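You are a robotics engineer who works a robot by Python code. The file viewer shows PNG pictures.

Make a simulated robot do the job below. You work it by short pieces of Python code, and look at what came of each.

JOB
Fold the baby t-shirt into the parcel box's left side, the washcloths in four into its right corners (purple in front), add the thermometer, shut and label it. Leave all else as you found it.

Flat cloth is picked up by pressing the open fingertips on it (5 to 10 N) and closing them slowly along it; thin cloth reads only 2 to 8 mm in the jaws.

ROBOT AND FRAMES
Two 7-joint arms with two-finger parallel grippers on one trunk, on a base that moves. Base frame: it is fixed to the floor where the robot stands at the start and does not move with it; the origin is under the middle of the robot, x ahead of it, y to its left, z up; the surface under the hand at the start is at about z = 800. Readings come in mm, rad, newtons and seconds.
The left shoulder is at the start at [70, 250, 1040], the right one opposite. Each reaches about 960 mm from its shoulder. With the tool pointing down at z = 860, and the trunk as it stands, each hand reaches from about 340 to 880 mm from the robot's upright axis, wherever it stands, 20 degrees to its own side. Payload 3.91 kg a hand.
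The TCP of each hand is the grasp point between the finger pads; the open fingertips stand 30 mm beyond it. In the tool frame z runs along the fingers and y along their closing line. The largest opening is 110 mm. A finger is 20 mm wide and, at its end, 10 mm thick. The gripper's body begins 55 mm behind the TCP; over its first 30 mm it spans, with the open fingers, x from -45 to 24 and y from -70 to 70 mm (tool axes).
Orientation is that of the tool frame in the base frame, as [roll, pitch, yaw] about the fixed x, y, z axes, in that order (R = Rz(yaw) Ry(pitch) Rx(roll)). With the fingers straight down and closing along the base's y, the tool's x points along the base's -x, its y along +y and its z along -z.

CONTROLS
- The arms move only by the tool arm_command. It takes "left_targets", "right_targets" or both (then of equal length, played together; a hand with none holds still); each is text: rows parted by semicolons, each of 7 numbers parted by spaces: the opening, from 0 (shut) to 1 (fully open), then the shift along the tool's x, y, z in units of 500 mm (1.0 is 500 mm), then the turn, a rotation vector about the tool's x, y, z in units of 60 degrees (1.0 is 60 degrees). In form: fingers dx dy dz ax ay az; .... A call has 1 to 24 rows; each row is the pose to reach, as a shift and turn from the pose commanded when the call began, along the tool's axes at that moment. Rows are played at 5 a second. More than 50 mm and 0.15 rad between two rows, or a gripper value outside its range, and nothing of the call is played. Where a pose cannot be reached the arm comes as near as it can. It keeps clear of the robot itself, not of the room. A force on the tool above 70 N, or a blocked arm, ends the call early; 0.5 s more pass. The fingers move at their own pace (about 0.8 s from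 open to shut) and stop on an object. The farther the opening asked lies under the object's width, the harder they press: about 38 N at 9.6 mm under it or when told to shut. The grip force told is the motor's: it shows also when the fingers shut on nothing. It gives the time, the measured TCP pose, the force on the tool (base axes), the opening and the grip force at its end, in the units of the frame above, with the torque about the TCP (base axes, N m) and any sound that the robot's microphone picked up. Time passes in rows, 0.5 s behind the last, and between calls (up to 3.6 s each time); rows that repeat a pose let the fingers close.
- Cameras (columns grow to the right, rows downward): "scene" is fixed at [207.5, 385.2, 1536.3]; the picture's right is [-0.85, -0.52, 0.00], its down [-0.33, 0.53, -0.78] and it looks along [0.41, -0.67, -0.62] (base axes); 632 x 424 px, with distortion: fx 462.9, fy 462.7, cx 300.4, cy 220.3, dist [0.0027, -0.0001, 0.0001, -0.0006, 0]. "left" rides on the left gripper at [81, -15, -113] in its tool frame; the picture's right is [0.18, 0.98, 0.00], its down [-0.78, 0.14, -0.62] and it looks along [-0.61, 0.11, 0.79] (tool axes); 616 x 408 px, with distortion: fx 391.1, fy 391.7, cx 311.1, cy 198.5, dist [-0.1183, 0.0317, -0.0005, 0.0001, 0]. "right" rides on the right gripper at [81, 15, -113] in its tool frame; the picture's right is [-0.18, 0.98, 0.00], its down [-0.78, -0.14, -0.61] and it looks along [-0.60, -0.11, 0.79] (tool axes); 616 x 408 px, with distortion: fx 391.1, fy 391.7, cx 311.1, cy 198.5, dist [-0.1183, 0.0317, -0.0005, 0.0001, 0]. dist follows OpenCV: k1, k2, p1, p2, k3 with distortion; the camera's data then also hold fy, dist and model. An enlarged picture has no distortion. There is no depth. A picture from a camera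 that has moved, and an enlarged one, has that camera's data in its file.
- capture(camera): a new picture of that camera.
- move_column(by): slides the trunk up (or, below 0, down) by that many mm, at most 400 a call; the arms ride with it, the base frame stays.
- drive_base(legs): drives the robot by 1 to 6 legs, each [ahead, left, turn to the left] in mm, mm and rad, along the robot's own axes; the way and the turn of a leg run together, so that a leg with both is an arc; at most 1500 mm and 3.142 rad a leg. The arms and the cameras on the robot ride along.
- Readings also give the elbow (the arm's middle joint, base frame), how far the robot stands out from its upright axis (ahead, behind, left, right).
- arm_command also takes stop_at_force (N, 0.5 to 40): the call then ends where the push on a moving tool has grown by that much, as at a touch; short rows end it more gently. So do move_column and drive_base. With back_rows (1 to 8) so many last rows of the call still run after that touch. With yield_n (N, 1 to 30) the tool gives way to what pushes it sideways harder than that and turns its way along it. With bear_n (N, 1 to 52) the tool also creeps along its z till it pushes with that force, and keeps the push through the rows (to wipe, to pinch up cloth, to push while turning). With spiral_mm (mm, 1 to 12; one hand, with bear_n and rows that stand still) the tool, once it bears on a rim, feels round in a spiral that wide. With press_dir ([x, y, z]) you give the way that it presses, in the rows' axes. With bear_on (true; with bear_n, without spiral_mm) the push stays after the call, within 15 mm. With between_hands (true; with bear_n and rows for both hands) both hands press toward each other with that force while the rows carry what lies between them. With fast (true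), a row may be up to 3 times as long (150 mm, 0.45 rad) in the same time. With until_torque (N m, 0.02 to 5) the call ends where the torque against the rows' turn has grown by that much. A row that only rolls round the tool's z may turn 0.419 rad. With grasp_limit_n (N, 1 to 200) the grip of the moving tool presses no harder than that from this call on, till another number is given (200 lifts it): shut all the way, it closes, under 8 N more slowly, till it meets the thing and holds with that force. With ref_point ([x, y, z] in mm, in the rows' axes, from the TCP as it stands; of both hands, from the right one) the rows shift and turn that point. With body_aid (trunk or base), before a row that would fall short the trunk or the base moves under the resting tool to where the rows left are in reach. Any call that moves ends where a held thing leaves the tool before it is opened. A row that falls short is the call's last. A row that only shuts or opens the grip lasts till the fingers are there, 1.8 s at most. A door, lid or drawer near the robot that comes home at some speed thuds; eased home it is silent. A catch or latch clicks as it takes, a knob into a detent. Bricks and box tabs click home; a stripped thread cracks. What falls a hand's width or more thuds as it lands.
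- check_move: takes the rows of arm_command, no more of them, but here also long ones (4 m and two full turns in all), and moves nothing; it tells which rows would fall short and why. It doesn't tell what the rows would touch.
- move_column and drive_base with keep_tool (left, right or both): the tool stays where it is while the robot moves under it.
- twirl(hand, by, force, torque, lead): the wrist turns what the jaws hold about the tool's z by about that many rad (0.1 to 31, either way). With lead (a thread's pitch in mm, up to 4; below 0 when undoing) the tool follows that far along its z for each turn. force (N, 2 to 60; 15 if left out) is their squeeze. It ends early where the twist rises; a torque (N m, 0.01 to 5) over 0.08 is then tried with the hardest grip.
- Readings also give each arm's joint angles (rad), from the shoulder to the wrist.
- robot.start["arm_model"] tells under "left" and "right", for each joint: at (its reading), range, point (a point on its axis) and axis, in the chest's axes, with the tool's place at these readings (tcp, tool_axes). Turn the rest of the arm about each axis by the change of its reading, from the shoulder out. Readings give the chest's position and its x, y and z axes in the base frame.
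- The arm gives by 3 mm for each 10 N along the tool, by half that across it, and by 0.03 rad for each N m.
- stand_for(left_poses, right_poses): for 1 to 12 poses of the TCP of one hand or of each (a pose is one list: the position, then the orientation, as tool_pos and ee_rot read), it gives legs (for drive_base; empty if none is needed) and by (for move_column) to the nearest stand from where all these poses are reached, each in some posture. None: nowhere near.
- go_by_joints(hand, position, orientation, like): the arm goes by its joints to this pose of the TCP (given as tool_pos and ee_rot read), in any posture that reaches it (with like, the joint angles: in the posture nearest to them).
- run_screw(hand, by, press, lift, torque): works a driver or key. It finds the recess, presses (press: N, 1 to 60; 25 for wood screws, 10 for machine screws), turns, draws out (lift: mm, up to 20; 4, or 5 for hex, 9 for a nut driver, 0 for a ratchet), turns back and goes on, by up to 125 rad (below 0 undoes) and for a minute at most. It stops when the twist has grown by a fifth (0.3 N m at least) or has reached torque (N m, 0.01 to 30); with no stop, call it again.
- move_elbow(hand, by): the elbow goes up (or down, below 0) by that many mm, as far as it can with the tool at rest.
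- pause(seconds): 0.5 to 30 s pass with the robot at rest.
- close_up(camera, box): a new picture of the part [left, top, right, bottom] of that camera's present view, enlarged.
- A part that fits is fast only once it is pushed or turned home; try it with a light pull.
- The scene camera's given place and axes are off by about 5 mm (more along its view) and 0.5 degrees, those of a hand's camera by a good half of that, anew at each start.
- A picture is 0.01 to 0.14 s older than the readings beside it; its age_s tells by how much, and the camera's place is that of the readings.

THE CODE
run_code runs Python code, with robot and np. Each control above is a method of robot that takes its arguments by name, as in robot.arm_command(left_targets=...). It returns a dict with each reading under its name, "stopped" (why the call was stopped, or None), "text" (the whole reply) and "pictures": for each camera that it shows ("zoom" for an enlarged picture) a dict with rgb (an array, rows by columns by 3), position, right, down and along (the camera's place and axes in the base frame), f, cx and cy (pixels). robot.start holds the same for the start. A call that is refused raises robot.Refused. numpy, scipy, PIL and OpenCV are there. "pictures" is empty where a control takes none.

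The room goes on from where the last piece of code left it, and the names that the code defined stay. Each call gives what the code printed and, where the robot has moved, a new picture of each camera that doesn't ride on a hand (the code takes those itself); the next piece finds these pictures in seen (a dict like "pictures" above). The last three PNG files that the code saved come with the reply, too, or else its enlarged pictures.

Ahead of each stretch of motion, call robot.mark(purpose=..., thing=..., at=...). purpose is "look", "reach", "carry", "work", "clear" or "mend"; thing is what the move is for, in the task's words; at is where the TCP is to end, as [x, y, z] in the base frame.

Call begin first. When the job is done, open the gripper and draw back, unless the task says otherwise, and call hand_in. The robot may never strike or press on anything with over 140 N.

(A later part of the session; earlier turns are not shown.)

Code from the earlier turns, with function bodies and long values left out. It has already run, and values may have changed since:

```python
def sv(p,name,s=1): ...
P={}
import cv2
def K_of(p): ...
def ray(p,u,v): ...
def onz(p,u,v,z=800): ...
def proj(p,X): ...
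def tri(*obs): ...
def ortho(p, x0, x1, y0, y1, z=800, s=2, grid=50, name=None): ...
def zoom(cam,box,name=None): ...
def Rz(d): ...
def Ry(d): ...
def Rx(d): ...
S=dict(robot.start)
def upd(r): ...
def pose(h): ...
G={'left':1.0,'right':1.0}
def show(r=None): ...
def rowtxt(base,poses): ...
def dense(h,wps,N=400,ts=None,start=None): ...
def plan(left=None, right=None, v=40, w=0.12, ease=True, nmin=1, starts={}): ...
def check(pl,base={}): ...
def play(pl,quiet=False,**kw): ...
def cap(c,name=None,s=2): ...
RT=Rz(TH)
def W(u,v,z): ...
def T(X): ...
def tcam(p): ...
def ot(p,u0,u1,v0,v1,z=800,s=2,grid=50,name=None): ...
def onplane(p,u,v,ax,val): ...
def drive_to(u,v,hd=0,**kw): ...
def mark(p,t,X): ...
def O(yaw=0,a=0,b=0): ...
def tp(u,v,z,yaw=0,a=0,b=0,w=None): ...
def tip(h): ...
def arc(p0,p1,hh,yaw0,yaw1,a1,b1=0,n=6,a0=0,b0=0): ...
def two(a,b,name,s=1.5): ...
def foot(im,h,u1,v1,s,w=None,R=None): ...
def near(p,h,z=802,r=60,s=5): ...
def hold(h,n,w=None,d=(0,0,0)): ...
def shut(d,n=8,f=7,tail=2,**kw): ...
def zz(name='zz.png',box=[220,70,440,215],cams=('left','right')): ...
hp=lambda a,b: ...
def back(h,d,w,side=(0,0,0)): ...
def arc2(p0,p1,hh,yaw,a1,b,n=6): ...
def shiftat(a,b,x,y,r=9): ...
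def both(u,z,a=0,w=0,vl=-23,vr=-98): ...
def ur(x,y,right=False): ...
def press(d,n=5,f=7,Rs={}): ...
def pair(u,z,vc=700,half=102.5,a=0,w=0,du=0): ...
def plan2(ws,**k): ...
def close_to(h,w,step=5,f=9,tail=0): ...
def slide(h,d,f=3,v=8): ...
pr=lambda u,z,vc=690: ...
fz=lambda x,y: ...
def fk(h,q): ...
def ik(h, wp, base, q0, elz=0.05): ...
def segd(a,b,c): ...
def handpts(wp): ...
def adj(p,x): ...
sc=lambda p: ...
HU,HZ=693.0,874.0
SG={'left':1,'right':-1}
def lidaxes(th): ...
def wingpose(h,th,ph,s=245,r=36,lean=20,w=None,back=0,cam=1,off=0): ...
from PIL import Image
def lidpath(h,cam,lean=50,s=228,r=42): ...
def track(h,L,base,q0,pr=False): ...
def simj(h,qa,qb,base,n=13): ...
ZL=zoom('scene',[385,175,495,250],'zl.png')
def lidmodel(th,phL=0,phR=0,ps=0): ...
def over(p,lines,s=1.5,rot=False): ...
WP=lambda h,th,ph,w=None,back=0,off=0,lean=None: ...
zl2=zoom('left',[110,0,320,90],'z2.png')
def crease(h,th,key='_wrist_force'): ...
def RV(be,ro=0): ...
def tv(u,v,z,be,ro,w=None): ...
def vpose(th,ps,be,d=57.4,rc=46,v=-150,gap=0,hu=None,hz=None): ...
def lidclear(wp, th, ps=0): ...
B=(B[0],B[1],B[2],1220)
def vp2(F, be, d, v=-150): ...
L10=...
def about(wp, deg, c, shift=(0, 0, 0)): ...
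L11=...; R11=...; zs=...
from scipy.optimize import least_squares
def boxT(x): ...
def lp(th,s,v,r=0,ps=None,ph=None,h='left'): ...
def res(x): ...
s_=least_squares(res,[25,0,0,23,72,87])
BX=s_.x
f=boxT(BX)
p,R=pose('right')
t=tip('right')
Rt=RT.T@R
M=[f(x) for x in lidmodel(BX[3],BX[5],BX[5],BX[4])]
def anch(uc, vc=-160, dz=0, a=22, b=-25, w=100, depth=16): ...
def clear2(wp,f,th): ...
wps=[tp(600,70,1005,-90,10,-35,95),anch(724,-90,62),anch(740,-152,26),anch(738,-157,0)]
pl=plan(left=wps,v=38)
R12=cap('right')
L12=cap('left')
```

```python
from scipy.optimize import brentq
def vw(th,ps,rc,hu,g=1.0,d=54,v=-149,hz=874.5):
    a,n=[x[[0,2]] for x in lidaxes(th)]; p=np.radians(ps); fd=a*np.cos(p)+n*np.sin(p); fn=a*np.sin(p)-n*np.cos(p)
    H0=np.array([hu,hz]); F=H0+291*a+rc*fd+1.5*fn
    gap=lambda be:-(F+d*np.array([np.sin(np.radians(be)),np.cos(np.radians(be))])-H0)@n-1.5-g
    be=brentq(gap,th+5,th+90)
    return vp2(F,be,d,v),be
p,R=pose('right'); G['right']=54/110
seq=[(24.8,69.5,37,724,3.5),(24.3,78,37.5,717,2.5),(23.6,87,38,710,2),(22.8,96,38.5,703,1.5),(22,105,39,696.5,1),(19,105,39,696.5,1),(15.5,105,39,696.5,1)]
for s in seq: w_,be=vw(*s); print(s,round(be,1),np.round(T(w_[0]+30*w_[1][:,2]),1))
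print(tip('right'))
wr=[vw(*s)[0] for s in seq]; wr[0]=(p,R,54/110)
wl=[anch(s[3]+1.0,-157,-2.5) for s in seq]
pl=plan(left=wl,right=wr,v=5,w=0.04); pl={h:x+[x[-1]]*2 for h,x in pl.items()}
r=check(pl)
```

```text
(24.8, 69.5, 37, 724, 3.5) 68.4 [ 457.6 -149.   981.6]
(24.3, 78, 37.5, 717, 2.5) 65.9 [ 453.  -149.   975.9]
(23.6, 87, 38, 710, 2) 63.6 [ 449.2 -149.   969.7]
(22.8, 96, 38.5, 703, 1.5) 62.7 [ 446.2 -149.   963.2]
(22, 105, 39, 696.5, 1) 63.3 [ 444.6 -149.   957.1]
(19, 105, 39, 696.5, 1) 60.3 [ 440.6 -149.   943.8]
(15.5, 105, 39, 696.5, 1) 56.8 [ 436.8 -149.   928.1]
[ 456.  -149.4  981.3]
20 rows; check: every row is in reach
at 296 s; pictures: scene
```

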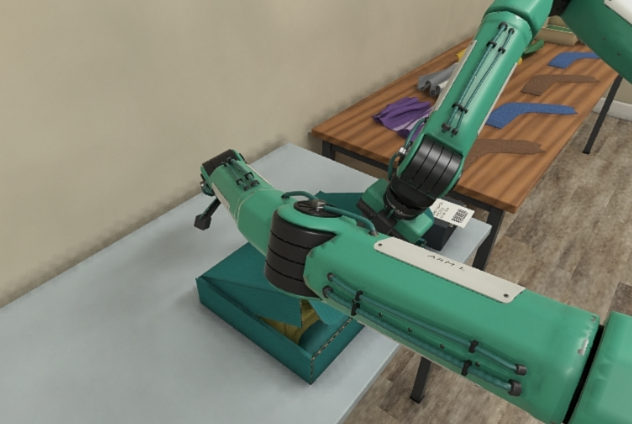

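```python
wr=wr[:6]; wl=wl[:6]
pl=plan(left=wl,right=wr,v=5,w=0.04); pl={h:x+[x[-1]]*2 for h,x in pl.items()}
mark('mend','refold the tuck flap with the box backed up',wr[-1][0])
play(pl); print(tip('left'),T(wl[-1][0]+30*wl[-1][1][:,2]),tip('right'),T(wr[-1][0]+30*wr[-1][1][:,2]))
print('F right',RT.T@np.array(S['right_mean force']),S['right_torque'],'left',RT.T@np.array(S['left_mean force']))
R13=cap('right'); L13=cap('left'); f=boxT([3.5,-6,0]); M=[f(x) for x in lidmodel(19,88,88,105)]
Image.fromarray(np.hstack([over(L13,M,rot=True),over(R13,M,rot=True)])).save('h.png')
zs=zoom('scene',[270,260,420,410]); Image.fromarray(over(sc(zs),M,1.5)).save('s.png')
```

```text
t 299.3 stopped: None
  left [723.0, -250.1, 907.4] [2.713, 0.408, 1.262] F [9.5, -1.8, 4.2] w 98.8 g 0.0 q [1.56, 0.15, -2.082, 0.888, 2.107, -0.607, -1.114] el [413.1, 75.9, 1206.6]
  right [401.4, -203.2, 968.7] [-2.63, 0.006, -1.705] F [-4.9, 1.3, 2.6] w 54.5 g 1.8 q [1.995, 0.084, -2.211, 2.072, 1.133, -1.063, 0.565] el [309.3, -474.1, 1375.2]
  >> ["left joints allow a turn about the tool's z of: [1.92, -4.363]", "right joints allow a turn about the tool's z of: [3.316, -2.443]"]
[ 760.  -165.7  882.4] [ 758.6 -163.8  880.5] [ 439.3 -148.5  942.5] [ 440.6 -149.   943.8]
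F right [-4.8  0.3  3. ] [0.01, 0.18, -0.01] left [ 8.6 -0.   4.4]
at 299 s; pictures: scene, h.png, s.png
```

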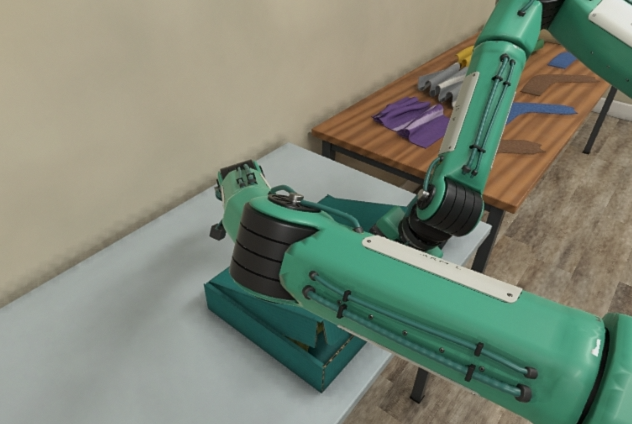

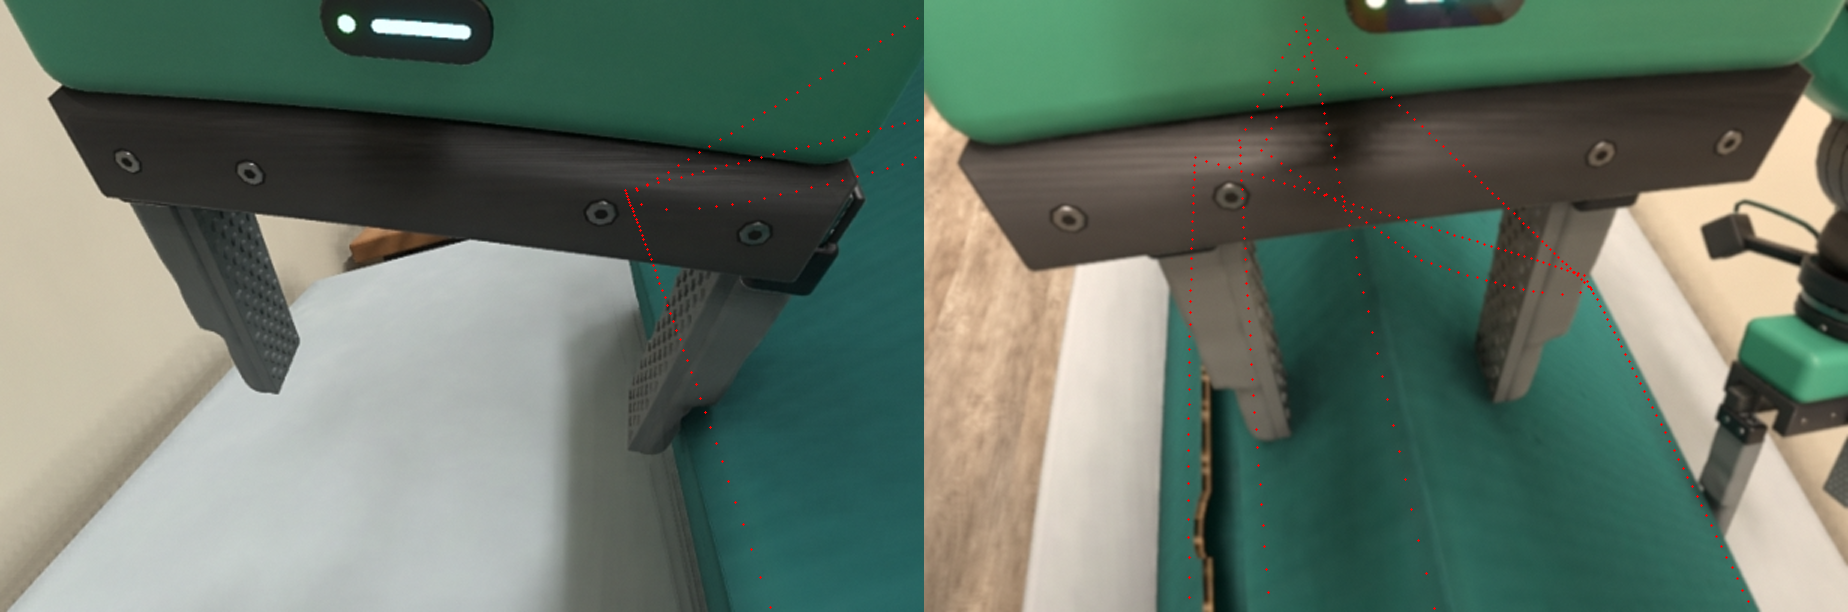

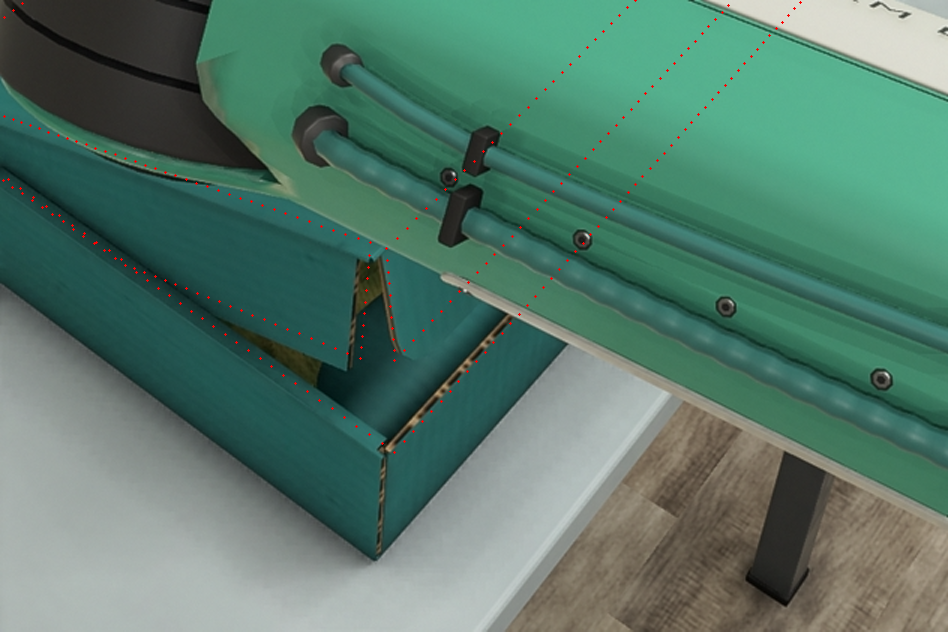

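```python
wr=[vw(17.5,105,39,696.5,0)[0],vw(14.8,105,39,696.5,0)[0]]
wl=[anch(692.5,-157,-2.5),anch(691,-157,-2.5)]
pl=plan(left=wl,right=wr,v=5,w=0.04); pl={h:x+[x[-1]]*2 for h,x in pl.items()}
mark('work','tuck flap behind the front wall',wr[-1][0])
play(pl); print(tip('left'),T(wl[-1][0]+30*wl[-1][1][:,2]),tip('right'),T(wr[-1][0]+30*wr[-1][1][:,2]))
print('F right',RT.T@np.array(S['right_mean force']),S['right_torque'],'left',RT.T@np.array(S['left_mean force']))
R14=cap('right'); f=boxT([2,-3,0]); M=[f(x) for x in lidmodel(14.8,88,88,105)]
Image.fromarray(over(R14,M,2,rot=True)).save('h.png')
zs=zoom('scene',[290,320,380,390]); Image.fromarray(over(sc(zs),M,1.5)).save('s.png')
```

```text
t 301.1 stopped: None
  left [715.5, -245.3, 908.9] [2.725, 0.402, 1.272] F [11.4, -0.7, 5.4] w 98.3 g 0.0 q [1.576, 0.162, -2.098, 0.927, 2.094, -0.602, -1.08] el [414.5, 79.1, 1209.6]
  right [396.1, -202.3, 950.3] [-2.582, -0.008, -1.696] F [-7.1, 1.5, 2.5] w 54.7 g 2.2 q [1.969, 0.045, -2.248, 2.084, 1.04, -1.091, 0.644] el [315.4, -459.0, 1365.2]
  >> ["left joints allow a turn about the tool's z of: [1.92, -4.363]", "right joints allow a turn about the tool's z of: [4.014, -1.92]"]
[ 751.7 -161.6  883.7] [ 752.1 -163.8  880.5] [ 435.2 -148.5  924.9] [ 436.6 -149.   924.3]
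F right [-7.   0.2  2.4] [0.1, 0.26, 0.0] left [10.3 -0.1  5.1]
at 301 s; pictures: scene, h.png, s.png
```

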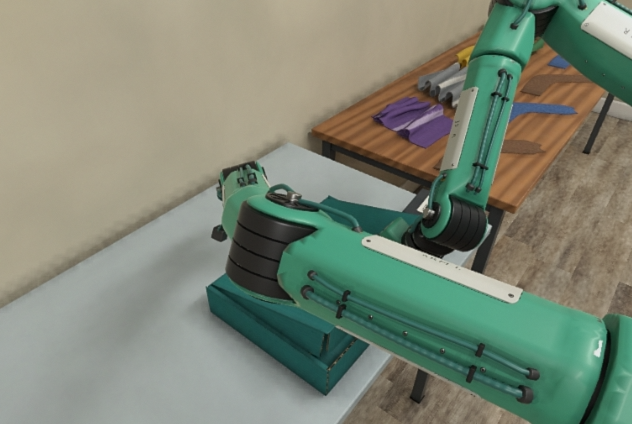

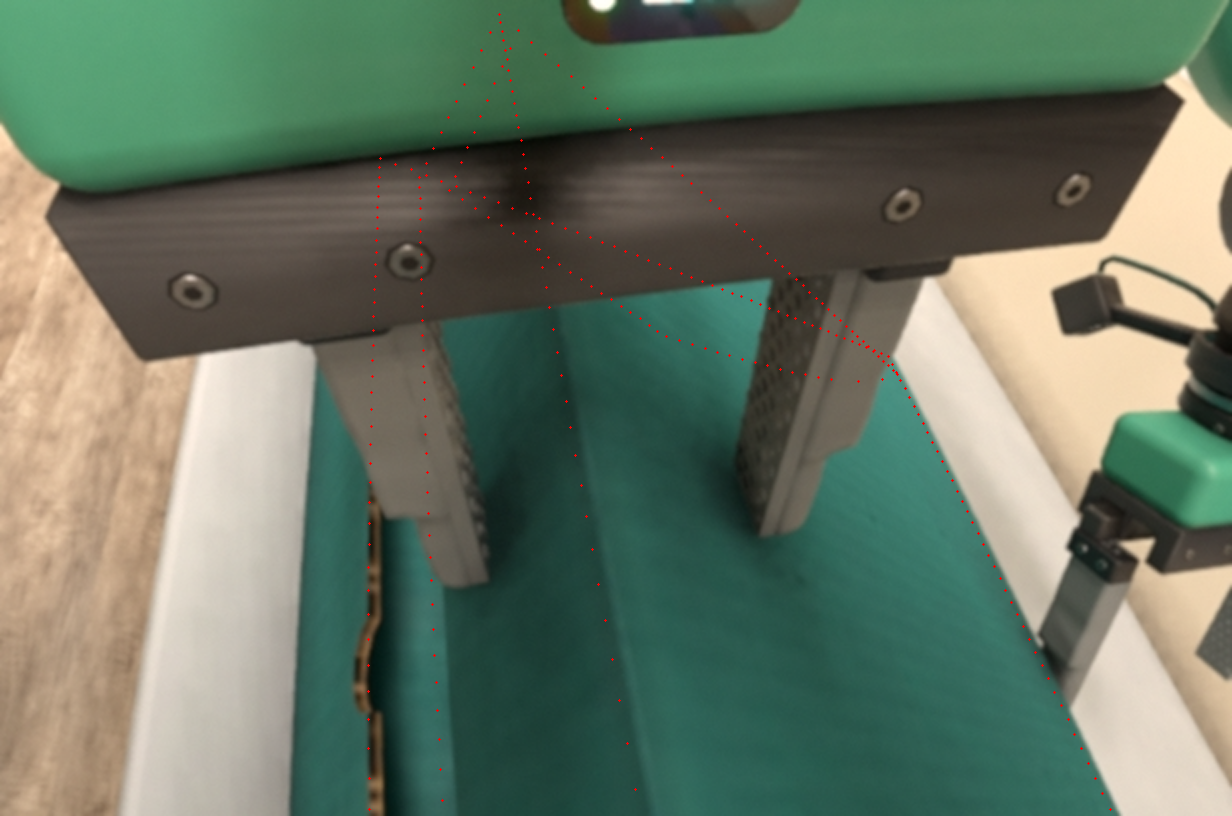

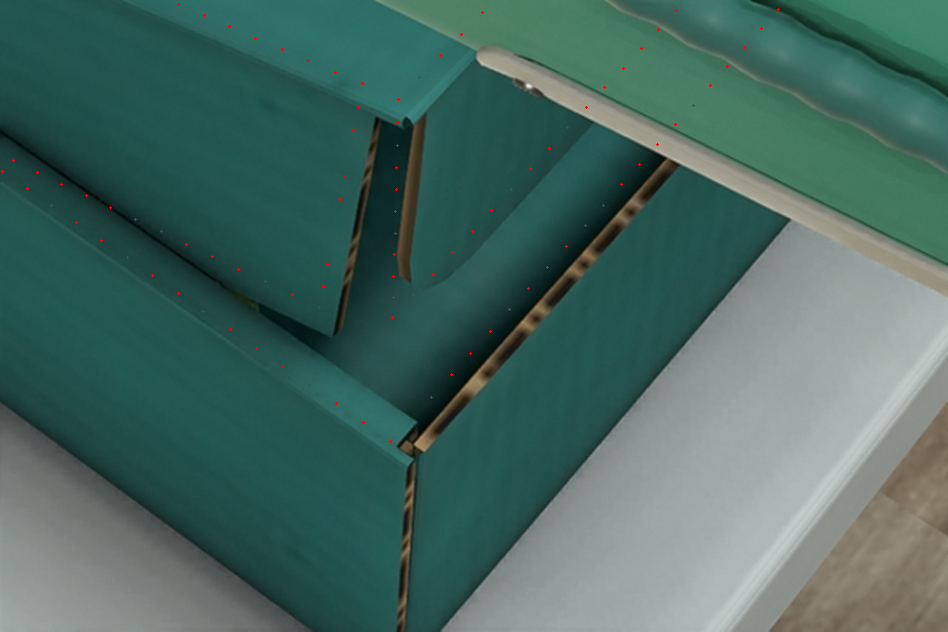

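```python
def rp(th,be,d,s=245,hu=696,hz=874.5,v=-149,g=0):
    a,n=[x[[0,2]] for x in lidaxes(th)]; Rr=np.array([hu,hz])+s*a-(1.5+g)*n
    return vp2(Rr-d*np.array([np.sin(np.radians(be)),np.cos(np.radians(be))]),be,d,v)
w1,be=vw(12.3,103,39,696.5,0); w2,be2=vw(10.2,100.5,39,696.5,0); print(be,be2)
wr=[w1,w2,rp(9.3,60,60),rp(8,66,70),rp(5,68,78),rp(1,68,80)]
pl=plan(right=wr,v=5.5,w=0.05); pl['right']+=[wr[-1]]*2
for p,R,g in pl['right']:
    t=T(p+30*R[:,2]); Rt=RT.T@R; y=Rt[:,1]; print(np.round((t+y*g*55)[[0,2]]),np.round((t+y*(g*55+10))[[0,2]]),np.round((t-y*g*55)[[0,2]]),end=' | ')
r=check(pl)
if 'every row is in reach' in r['text']:
    mark('work','push the box lid shut',wr[-1][0])
    play(pl,stop_at_force=20); print(tip('right'),T(wr[-1][0]+30*wr[-1][1][:,2]))
    print('F right',RT.T@np.array(S['right_wrist_force']),S['right_torque'],'left',RT.T@np.array(S['left_wrist_force']))
    R15=cap('right'); Image.fromarray(R15['rgb'][::-1,::-1]).resize((1232,816),Image.LANCZOS).save('h.png')
    zs=zoom('scene',[290,320,380,390],'s.png')
```

```text
54.760906132899024 52.215102891245586
[412. 908.] [404. 903.] [458. 937.] | [412. 904.] [404. 898.] [457. 934.] | [411. 899.] [403. 893.] [456. 930.] | [410. 894.] [402. 888.] [454. 925.] | [409. 889.] [401. 883.] [452. 921.] | [407. 886.] [399. 881.] [452. 919.] | [405. 886.] [397. 881.] [453. 918.] | [403. 886.] [394. 881.] [454. 916.] | [398. 884.] [389. 880.] [455. 914.] | [392. 882.] [383. 878.] [454. 911.] | [386. 878.] [377. 874.] [453. 907.] | [383. 873.] [373. 869.] [452. 902.] | [380. 868.] [370. 864.] [452. 897.] | [379. 862.] [369. 859.] [451. 892.] | [378. 857.] [368. 853.] [451. 887.] | [377. 852.] [368. 849.] [451. 882.] | [377. 850.] [368. 847.] [451. 880.] | [377. 850.] [368. 847.] [451. 880.] | [377. 850.]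 [368. 847.] [451. 880.] | 19 rows; check: every row is in reach
t 304.5 stopped: stopped in row 15 (right hand): the force on the tool changed by as much as was asked; the commanded pose now lies on the row's line, as far along as the tool got
  left [711.6, -245.7, 904.0] [2.736, 0.406, 1.274] F [1.3, -1.1, 0.1] w 100.2 g 0.0 q [1.576, 0.166, -2.1, 0.937, 2.094, -0.606, -1.073] el [412.1, 80.3, 1212.3]
  right [386.2, -204.2, 917.6] [-2.741, 0.004, -1.711] F [0.4, -0.4, -0.5] w 78.1 g 0.0 q [1.902, 0.066, -2.253, 2.03, 1.15, -1.004, 0.548] el [323.4, -470.1, 1339.8]
  >> ["right joints allow a turn about the tool's z of: [3.491, -3.665]", "stopped in row 15 (right hand): the force on the tool changed by as much as was asked; the commanded pose now lies on the row's line, as far along as the tool got"]
[ 421.4 -151.6  890. ] [ 414.  -149.   865.3]
F right [ 0.4 -0.3 -0.5] [0.0, -0.01, -0.01] left [ 1.4 -0.9  0.1]
at 305 s; pictures: scene, h.png, s.png
```

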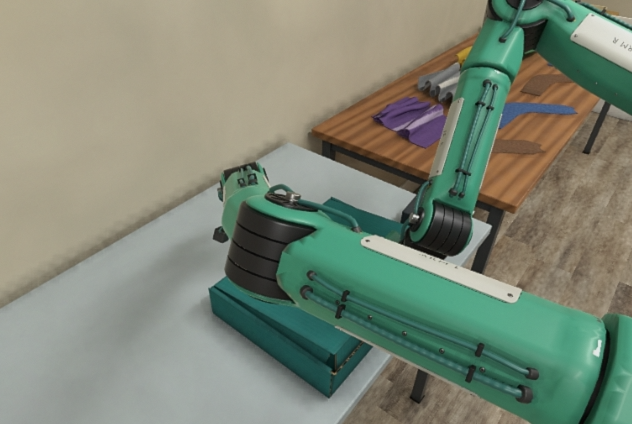

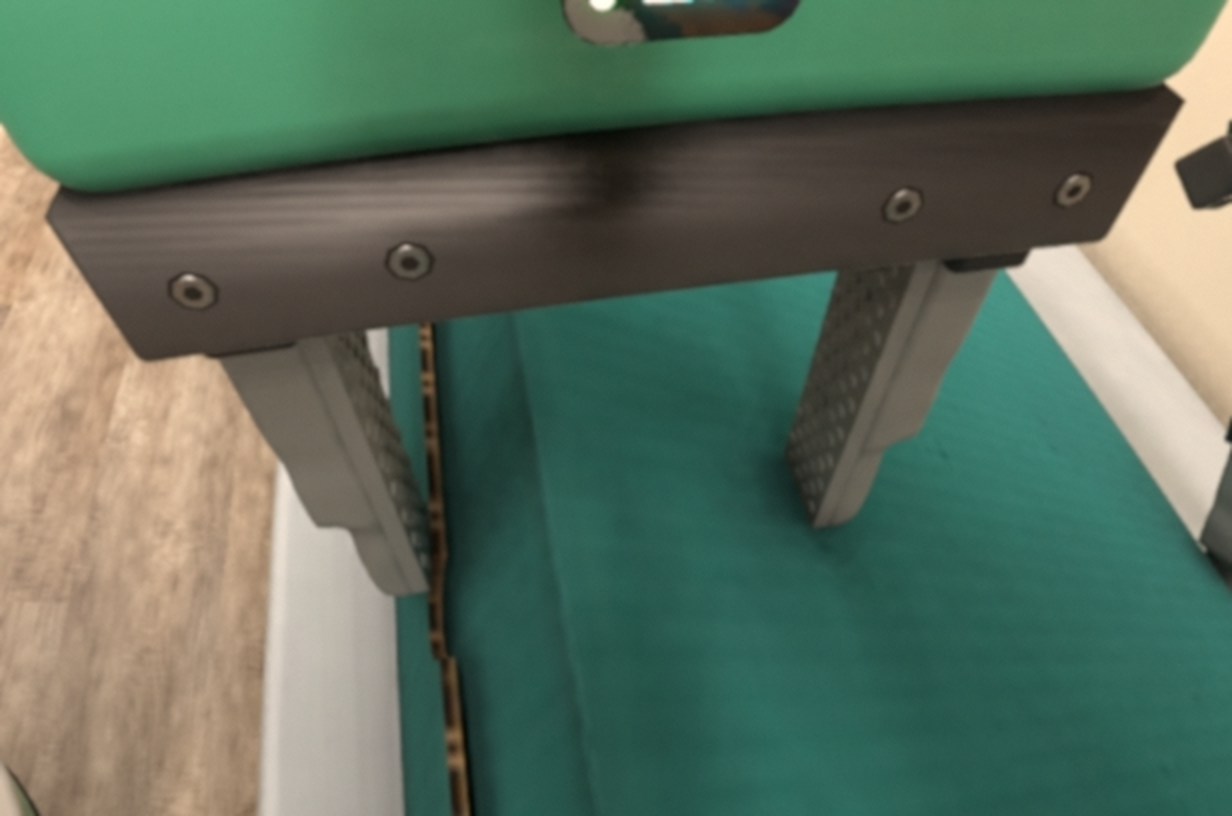

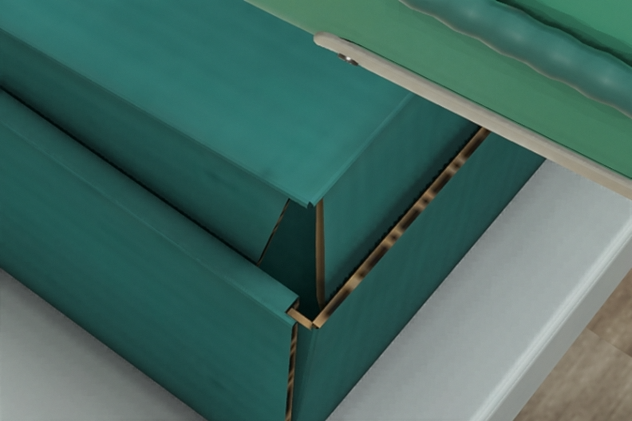

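```python
u2=lambda x,y:(615-(x+.5)/2+.5,407-(y+.5)/2+.5)
for px in[(427,340),(436,500),(440,555),(437,600),(440,655),(450,665),(461,805)]: print('wall top',np.round(onplane(R15,*u2(*px),2,874),1))
for px in[(390,340),(397,600),(404,805)]: print('wall foot',np.round(onplane(R15,*u2(*px),2,800),1))
for px in[(520,330),(560,580),(595,800)]: print('crease',np.round(onplane(R15,*u2(*px),2,909),1))
for px in[(1005,275),(1200,545)]: print('hinge',np.round(onplane(R15,*u2(*px),2,875),1))
zr=zoom('right',[330,40,470,200]); Image.fromarray(zr['rgb'][::-1,::-1]).save('z3.png')
print(r['text'][:50]); print(S['text'][-900:])
```

```text
wall top [391.2 -87.  874. ]
wall top [ 390.9 -135.8  874. ]
wall top [ 391.  -149.4  874. ]
wall top [ 389.7 -159.7  874. ]
wall top [ 389.5 -171.3  874. ]
wall top [ 391.3 -173.4  874. ]
wall top [ 391.1 -199.   874. ]
wall foot [396.9 -14.1 800. ]
wall foot [ 396.8 -122.5  800. ]
wall foot [ 396.1 -181.   800. ]
crease [ 401.5 -116.1  909. ]
crease [ 401.  -173.6  909. ]
crease [ 400.5 -208.   909. ]
hinge [688.2  19.9 875. ]
hinge [ 692.6 -138.8  875. ]
every row is in reach
force: 0.0
left_joint angles: [1.576, 0.166, -2.1, 0.937, 2.094, -0.606, -1.073]
left_elbow: [412.1, 80.3, 1212.3]
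right_tool_pos: [386.2, -204.2, 917.6]
right_ee_rot: [-2.741, 0.004, -1.711]
right_wrist_force: [0.4, -0.4, -0.5]
right_torque: [0.0, -0.01, -0.01]
right_width: 78.1
right_grasp_force: 0.0
right_joint angles: [1.902, 0.066, -2.253, 2.03, 1.15, -1.004, 0.548]
right_elbow: [323.4, -470.1, 1339.8]
right joints allow a turn about the tool's z of: [3.491, -3.665]
trunk travel left (down, up): [-656.0, 284.0]
robot x, y, heading: [-90.0, -151.3, -0.134]
stands out: [876.0, 290.0, 387.0, 344.0]
chest position: [-85.2, -150.9, 1220.4]
chest axes: [[0.9908, -0.135, -0.0047], [0.135, 0.9908, -0.0001], [0.0046, -0.0005, 1.0]]
stopped in row 15 (right hand): the force on the tool changed by as much as was asked; the commanded pose now lies on the row's line, as far along as the tool got
at 305 s; pictures: z3.png
```

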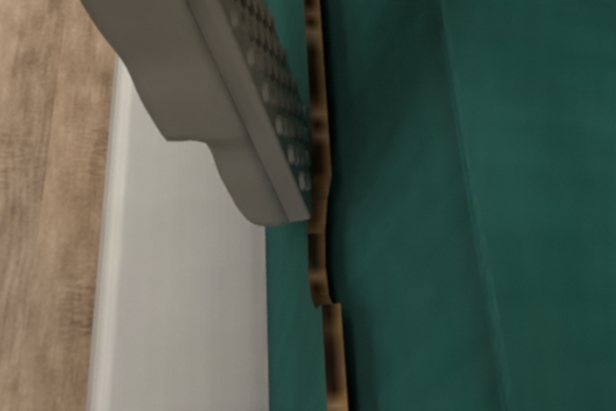

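```python
def rq(Rr,be,d,v=-151):
    return vp2(np.array(Rr,float)-d*np.array([np.sin(np.radians(be)),np.cos(np.radians(be))]),be,d,v)
G['right']=78/110
wr=[rq((456,905),73,92),rq((454,895),73,94),rq((452,877),73,94)]
pl=plan(right=wr,v=5.5,w=0.05); pl['right']+=[wr[-1]]*2
r=check(pl)
if 'every row is in reach' in r['text']:
    mark('work','push the box lid shut',wr[-1][0])
    play(pl,stop_at_force=25); print(tip('right'),T(wr[-1][0]+30*wr[-1][1][:,2]))
    p,R=pose('right'); print('rear',tip('right')-(RT.T@R)[:,1]*S['right_width']/2)
    print('F right',RT.T@np.array(S['right_wrist_force']),S['right_torque'],'left',RT.T@np.array(S['left_wrist_force']))
    R16=cap('right'); Image.fromarray(R16['rgb'][::-1,::-1]).resize((1232,816),Image.LANCZOS).save('h.png')
    zs=zoom('scene',[290,335,380,405],'s.png')
```

```text
11 rows; check: every row is in reach
t 306.9 stopped: None
  left [712.1, -245.6, 903.6] [2.736, 0.402, 1.273] F [-0.5, -0.1, 1.0] w 100.0 g 0.1 q [1.573, 0.164, -2.098, 0.934, 2.093, -0.606, -1.077] el [412.1, 80.3, 1212.3]
  right [375.4, -201.2, 891.1] [-2.84, -0.001, -1.705] F [1.5, 0.6, 3.2] w 94.4 g 0.7 q [1.854, 0.065, -2.265, 1.997, 1.215, -0.958, 0.48] el [328.1, -465.7, 1319.6]
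  >> ["right joints allow a turn about the tool's z of: [3.491, -3.665]"]
[ 407.5 -150.1  862.5] [ 407.1 -151.   863.3]
rear [ 452.6 -150.2  876.5]
F right [1.4 0.8 3.2] [0.0, -0.16, 0.01] left [-0.5 -0.2  1. ]
at 307 s; pictures: scene, h.png, s.png
```

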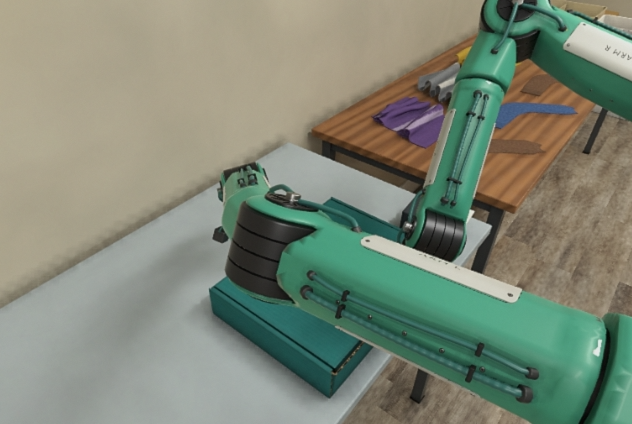

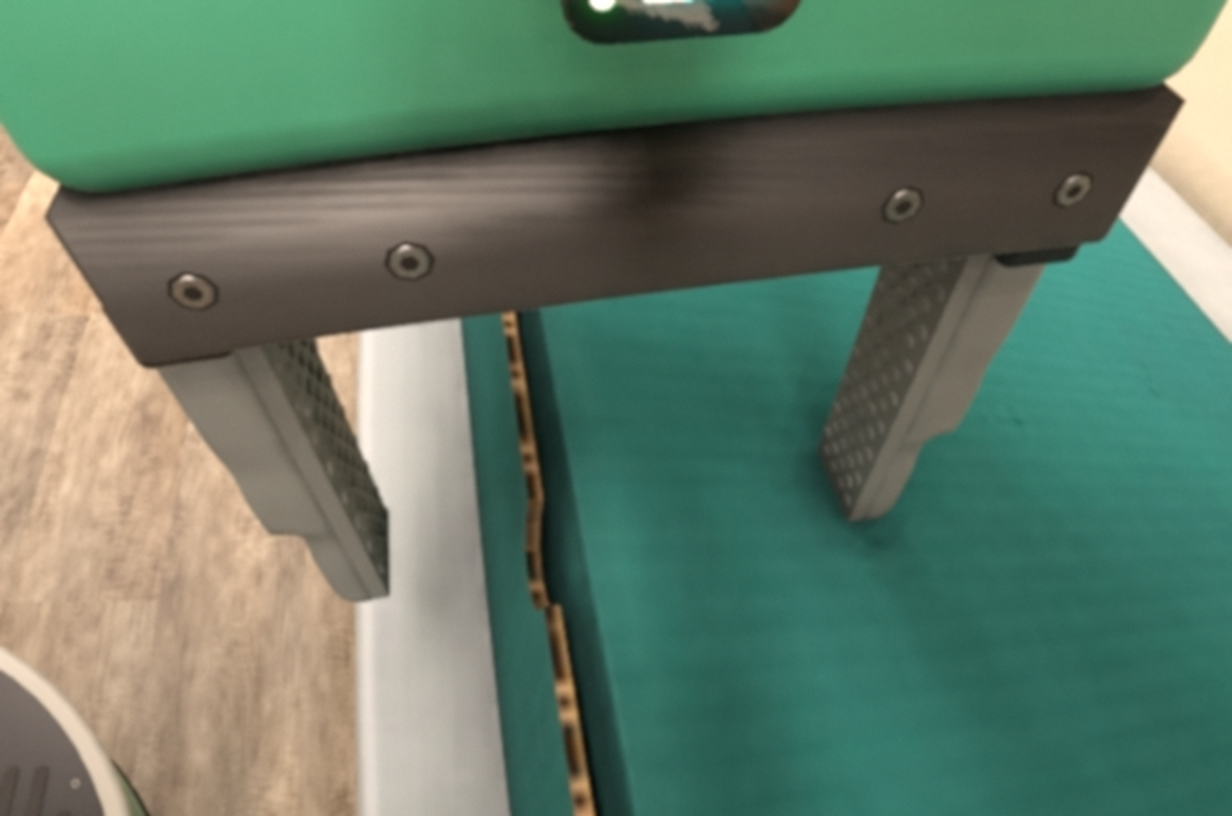

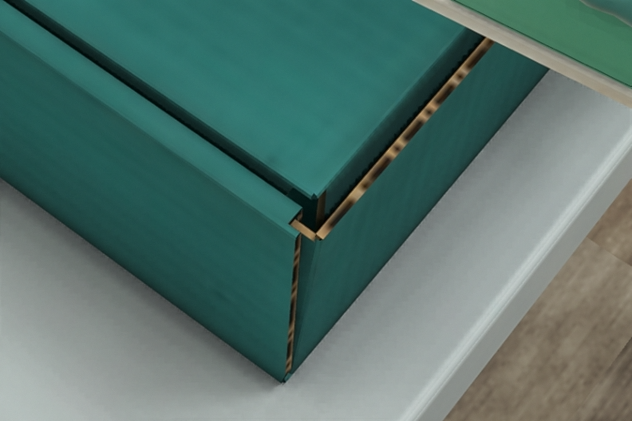

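```python
wr=[rq((452,874.5),74,76),rq((452.5,873),75,59)]
pl=plan(right=wr,v=3,w=0.05); pl['right']+=[wr[-1]]*2
mark('work','press the box lid and front wall home',wr[-1][0])
play(pl,stop_at_force=22)
p,R=pose('right'); y=(RT.T@R)[:,1]; print('rear',tip('right')-y*S['right_width']/2,'front',tip('right')+y*S['right_width']/2)
print('F right',RT.T@np.array(S['right_wrist_force']),S['right_torque'],'left',RT.T@np.array(S['left_wrist_force']))
R17=cap('right'); Image.fromarray(R17['rgb'][::-1,::-1]).resize((1232,816),Image.LANCZOS).save('h.png')
zs=zoom('scene',[290,335,380,405],'s.png')
```

```text
t 309.1 stopped: None
  left [713.8, -246.0, 905.3] [2.729, 0.403, 1.273] F [3.8, -0.7, 1.3] w 99.4 g 0.1 q [1.573, 0.162, -2.1, 0.932, 2.091, -0.602, -1.075] el [411.4, 79.5, 1212.1]
  right [389.4, -203.4, 895.0] [-2.893, -0.001, -1.698] F [-5.0, 0.9, -0.3] w 59.8 g 2.4 q [1.852, 0.089, -2.255, 1.944, 1.311, -0.929, 0.354] el [327.9, -481.8, 1320.3]
  >> ["right joints allow a turn about the tool's z of: [3.491, -3.316]"]
rear [ 449.1 -150.3  873.3] front [ 391.2 -150.5  858.6]
F right [-5.1  0.2 -0.3] [0.01, -0.05, -0.01] left [ 3.9 -0.2  1.3]
at 309 s; pictures: scene, h.png, s.png
```

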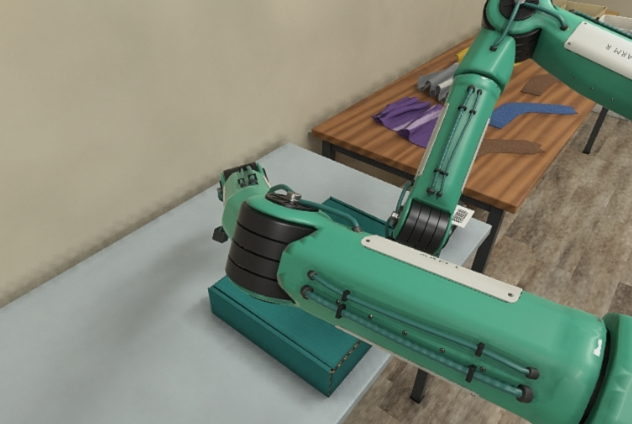

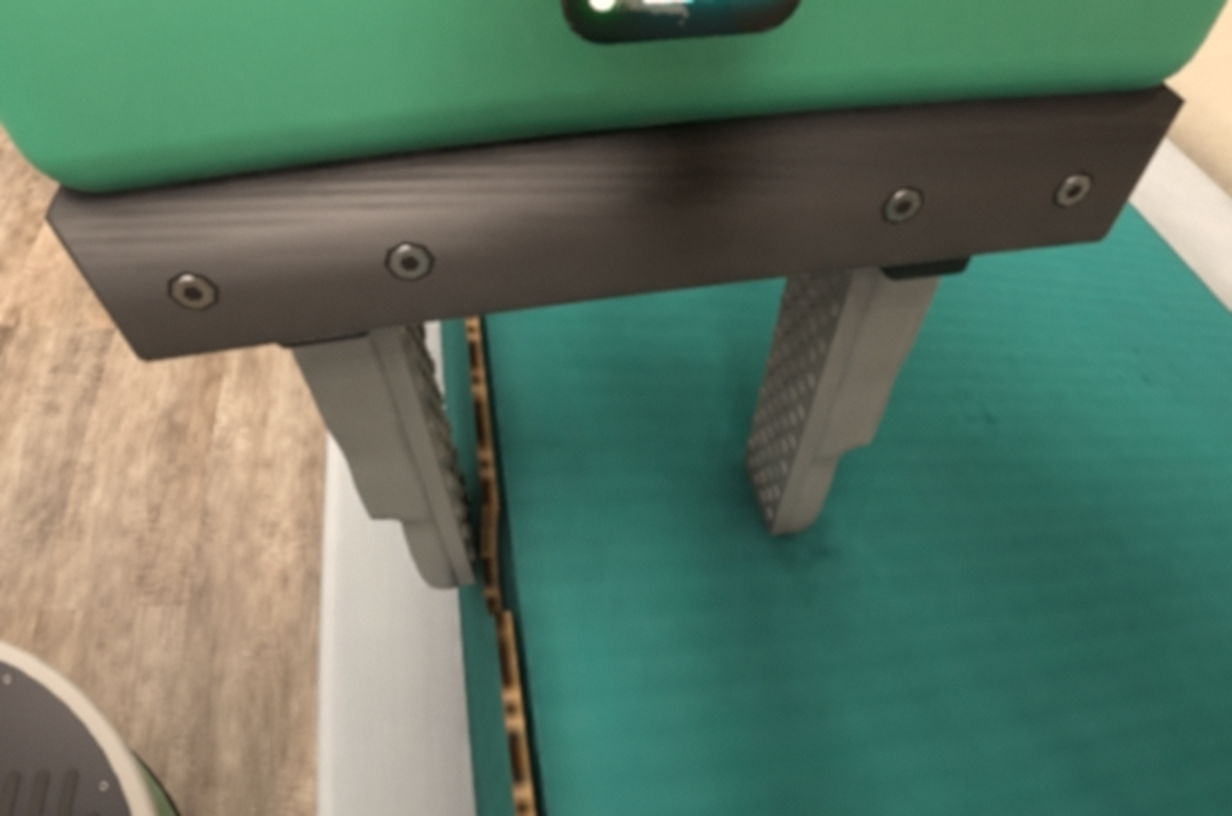

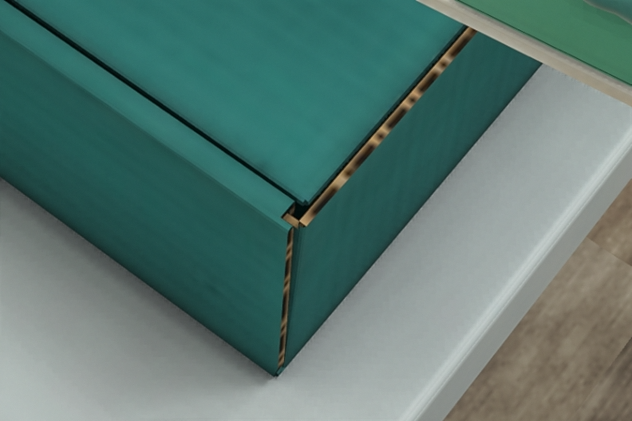

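```python
A=[(186,199),(255,113),(511,203),(450,296)]; Bq=[(265,226),(283,274),(128,249),(87,199)]
def tri2(obs):
    Am=np.zeros((3,3)); b=np.zeros(3); rs=[]
    for p,px in obs:
        o,d=ray(tcam(p),*px); d=d/np.linalg.norm(d); P_=np.eye(3)-np.outer(d,d); Am+=P_; b+=P_@o; rs.append((o,P_))
    X=np.linalg.solve(Am,b); return X,[round(float(np.linalg.norm(P_@(X-o))),1) for o,P_ in rs]
for a_,b_ in zip(A,Bq): X,e=tri2([(sc(ZL),a_),(zl2,b_)]); print(np.round(X,1),e)
print('dispenser foot',[np.round(onplane(sc(ZL),*px,2,800),1) for px in[(89,300)]])
for z in (870,875,880,885):
    print(z,[np.round(onplane(sc(ZL),*px,2,z)[:2],1).tolist() for px in A+[(105,205),(218,74),(449,155),(350,296),(363,283),(381,293),(464,171)]])
sv(ZL,'zl.png'); sv(zl2,'z2.png')
```

```text
[ 501.3 -458.1  869.3] [4.9, 4.9]
[ 504.1 -523.8  875.9] [4.0, 4.0]
[ 390.5 -533.8  875.7] [4.2, 4.2]
[ 384.8 -461.8  873.8] [4.4, 4.4]
dispenser foot [array([ 530.2, -445.5,  800. ])]
870 [[496.7, -450.2], [503.8, -526.0], [389.5, -535.3], [383.1, -460.1], [521.1, -424.6], [530.9, -543.0], [424.3, -551.1], [414.2, -434.4], [413.9, -445.5], [405.4, -444.1], [414.4, -544.2]]
875 [[494.2, -443.8], [501.1, -519.1], [387.7, -528.3], [381.4, -453.7], [518.3, -418.4], [528.1, -535.9], [422.2, -543.9], [412.3, -428.1], [411.9, -439.1], [403.5, -437.8], [412.4, -537.1]]
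880 [[491.6, -437.4], [498.5, -512.1], [385.9, -521.2], [379.6, -447.2], [515.5, -412.2], [525.2, -528.8], [420.2, -536.7], [410.3, -421.8], [410.0, -432.7], [401.6, -431.4], [410.4, -530.0]]
885 [[489.0, -431.0], [495.8, -505.1], [384.2, -514.2], [377.9, -440.7], [512.8, -406.0], [522.4, -521.7], [418.1, -529.6], [408.3, -415.5], [408.0, -426.4], [399.7, -425.1], [408.5, -522.9]]
at 309 s; pictures: zl.png, z2.png
```

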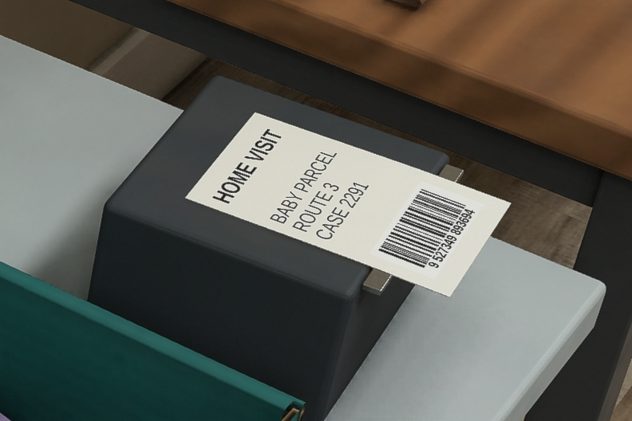

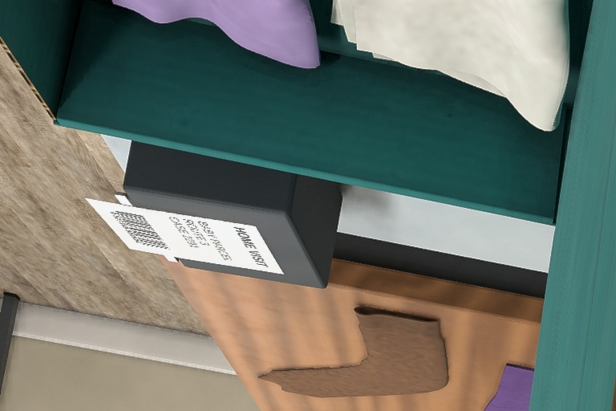

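```python
cands={}
for k,v in list(globals().items()):
    if isinstance(v,dict):
        if 'rgb' in v and 'position' in v: cands[k]=v
        else:
            for k2,v2 in v.items():
                if isinstance(v2,dict) and 'rgb' in v2: cands[f'{k}.{k2}']=v2
Xl=np.array([[445,-500,865.]]); tiles=[]
for k,p in cands.items():
    x,y=proj(tcam(p),Xl)[0]; h_,w_=p['rgb'].shape[:2]; c=T(p['position'])
    if 0<x<w_ and 0<y<h_ and c[2]<1500:
        print(k,np.round(c),round(x),round(y),round(p['f']))
        im=Image.fromarray(p['rgb']).crop((int(x-80),int(y-60),int(x+80),int(y+60))).resize((320,240)); a_=np.array(im); cv2.putText(a_,k,(3,18),0,0.6,(255,0,0),2); tiles.append(a_)
while len(tiles)%5: tiles.append(np.zeros((240,320,3),np.uint8))
Image.fromarray(np.vstack([np.hstack(tiles[i:i+5]) for i in range(0,len(tiles),5)])).save('t.png')
```

```text
Traceback (most recent call last):
  File "code136", line 6, in <module>
    for k2,v2 in v.items():
                 ~~~~~~~^^
RuntimeError: dictionary changed size during iteration
at 309 s; pictures: none, as the robot has not moved
```

```python
def findpics():
    c={}
    for k,v in list(globals().items()):
        if isinstance(v,dict) and k not in('cands','__builtins__'):
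            if 'rgb' in v and 'position' in v: c[k]=v
            else:
                for k2,v2 in list(v.items()):
                    if isinstance(v2,dict) and 'rgb' in v2 and 'position' in v2: c[f'{k}.{k2}']=v2
    return c
cands=findpics()
Xl=np.array([[445,-500,865.]]); tiles=[]
for k,p in cands.items():
    x,y=proj(tcam(p),Xl)[0]; h_,w_=p['rgb'].shape[:2]; c=T(p['position'])
    if 0<x<w_ and 0<y<h_ and c[2]<1500:
        print(k,np.round(c),round(x),round(y),round(p['f']))
        im=Image.fromarray(p['rgb']).crop((int(x-80),int(y-60),int(x+80),int(y+60))).resize((320,240)); a_=np.array(im); cv2.putText(a_,k,(3,18),0,0.6,(255,0,0),2); tiles.append(a_)
while len(tiles)%5: tiles.append(np.zeros((240,320,3),np.uint8))
Image.fromarray(np.vstack([np.hstack(tiles[i:i+5]) for i in range(0,len(tiles),5)])).save('t.png')
```

```text
P.right [ 395. -321. 1104.] 27 35 391
v.P.right [ 395. -321. 1104.] 27 35 391
v.C1 [ 524.  316. 1097.] 225 247 391
v.C2 [ 531. -243. 1189.] 283 292 391
v.Zl [ 505. 1030. 1098.] 137 339 1049
v.L1 [ 368.  395. 1098.] 295 265 391
v.L2 [ 684.  272. 1177.] 172 50 391
v.H1 [ 677.  983. 1029.] 130 179 391
v.H2 [ 676.  982. 1029.] 131 178 391
v.J1 [ 524.  316. 1097.] 225 247 391
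v.J2 [ 531. -243. 1189.] 283 292 391
v.zl [ 427.  279. 1022.] 310 327 772
v.zl2 [ 684.  272. 1177.] 193 223 1082
v.L3 [ 687.  223. 1138.] 164 58 391
v.L10 [ 430.  279. 1023.] 247 177 391
v.L11 [ 427.  279. 1022.] 248 178 391
C1 [ 524.  316. 1097.] 225 247 391
C2 [ 531. -243. 1189.] 283 292 391
Zl [ 505. 1030. 1098.] 137 339 1049
L1 [ 368.  395. 1098.] 295 265 391
L2 [ 684.  272. 1177.] 172 50 391
H1 [ 677.  983. 1029.] 130 179 391
H2 [ 676.  982. 1029.] 131 178 391
J1 [ 524.  316. 1097.] 225 247 391
J2 [ 531. -243. 1189.] 283 292 391
zl [ 427.  279. 1022.] 310 327 772
zl2 [ 684.  272. 1177.] 193 223 1082
L3 [ 687.  223. 1138.] 164 58 391
L10 [ 430.  279. 1023.] 247 177 391
L11 [ 427.  279. 1022.] 248 178 391
at 309 s; pictures: t.png
```

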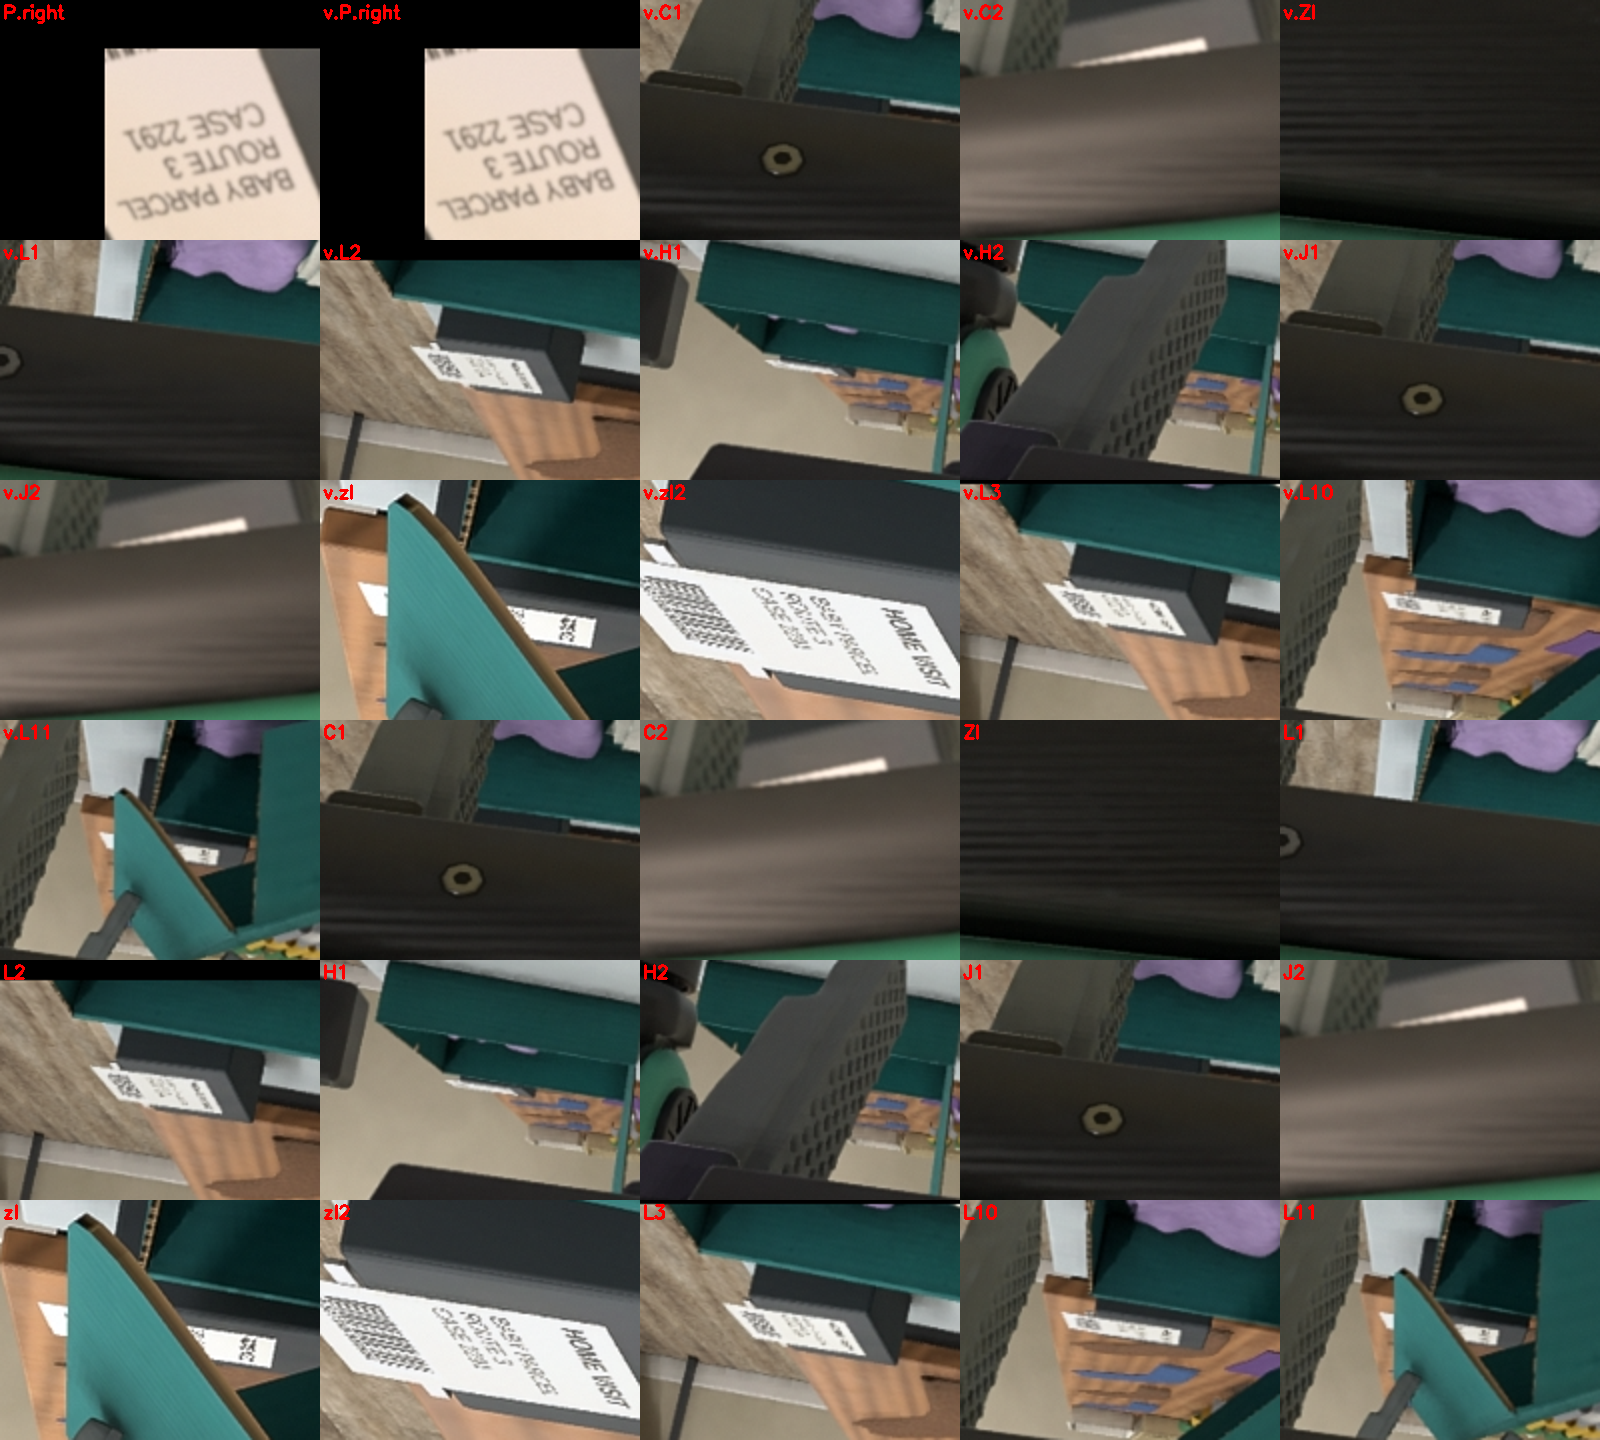

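```python
ims=[ot(p,360,550,-570,-410,z=872,s=3,grid=20) for p in(P['right'],sc(ZL),L10,zl2)]
Image.fromarray(np.hstack(ims)).save('t.png')
```

```text
at 309 s; pictures: t.png
```

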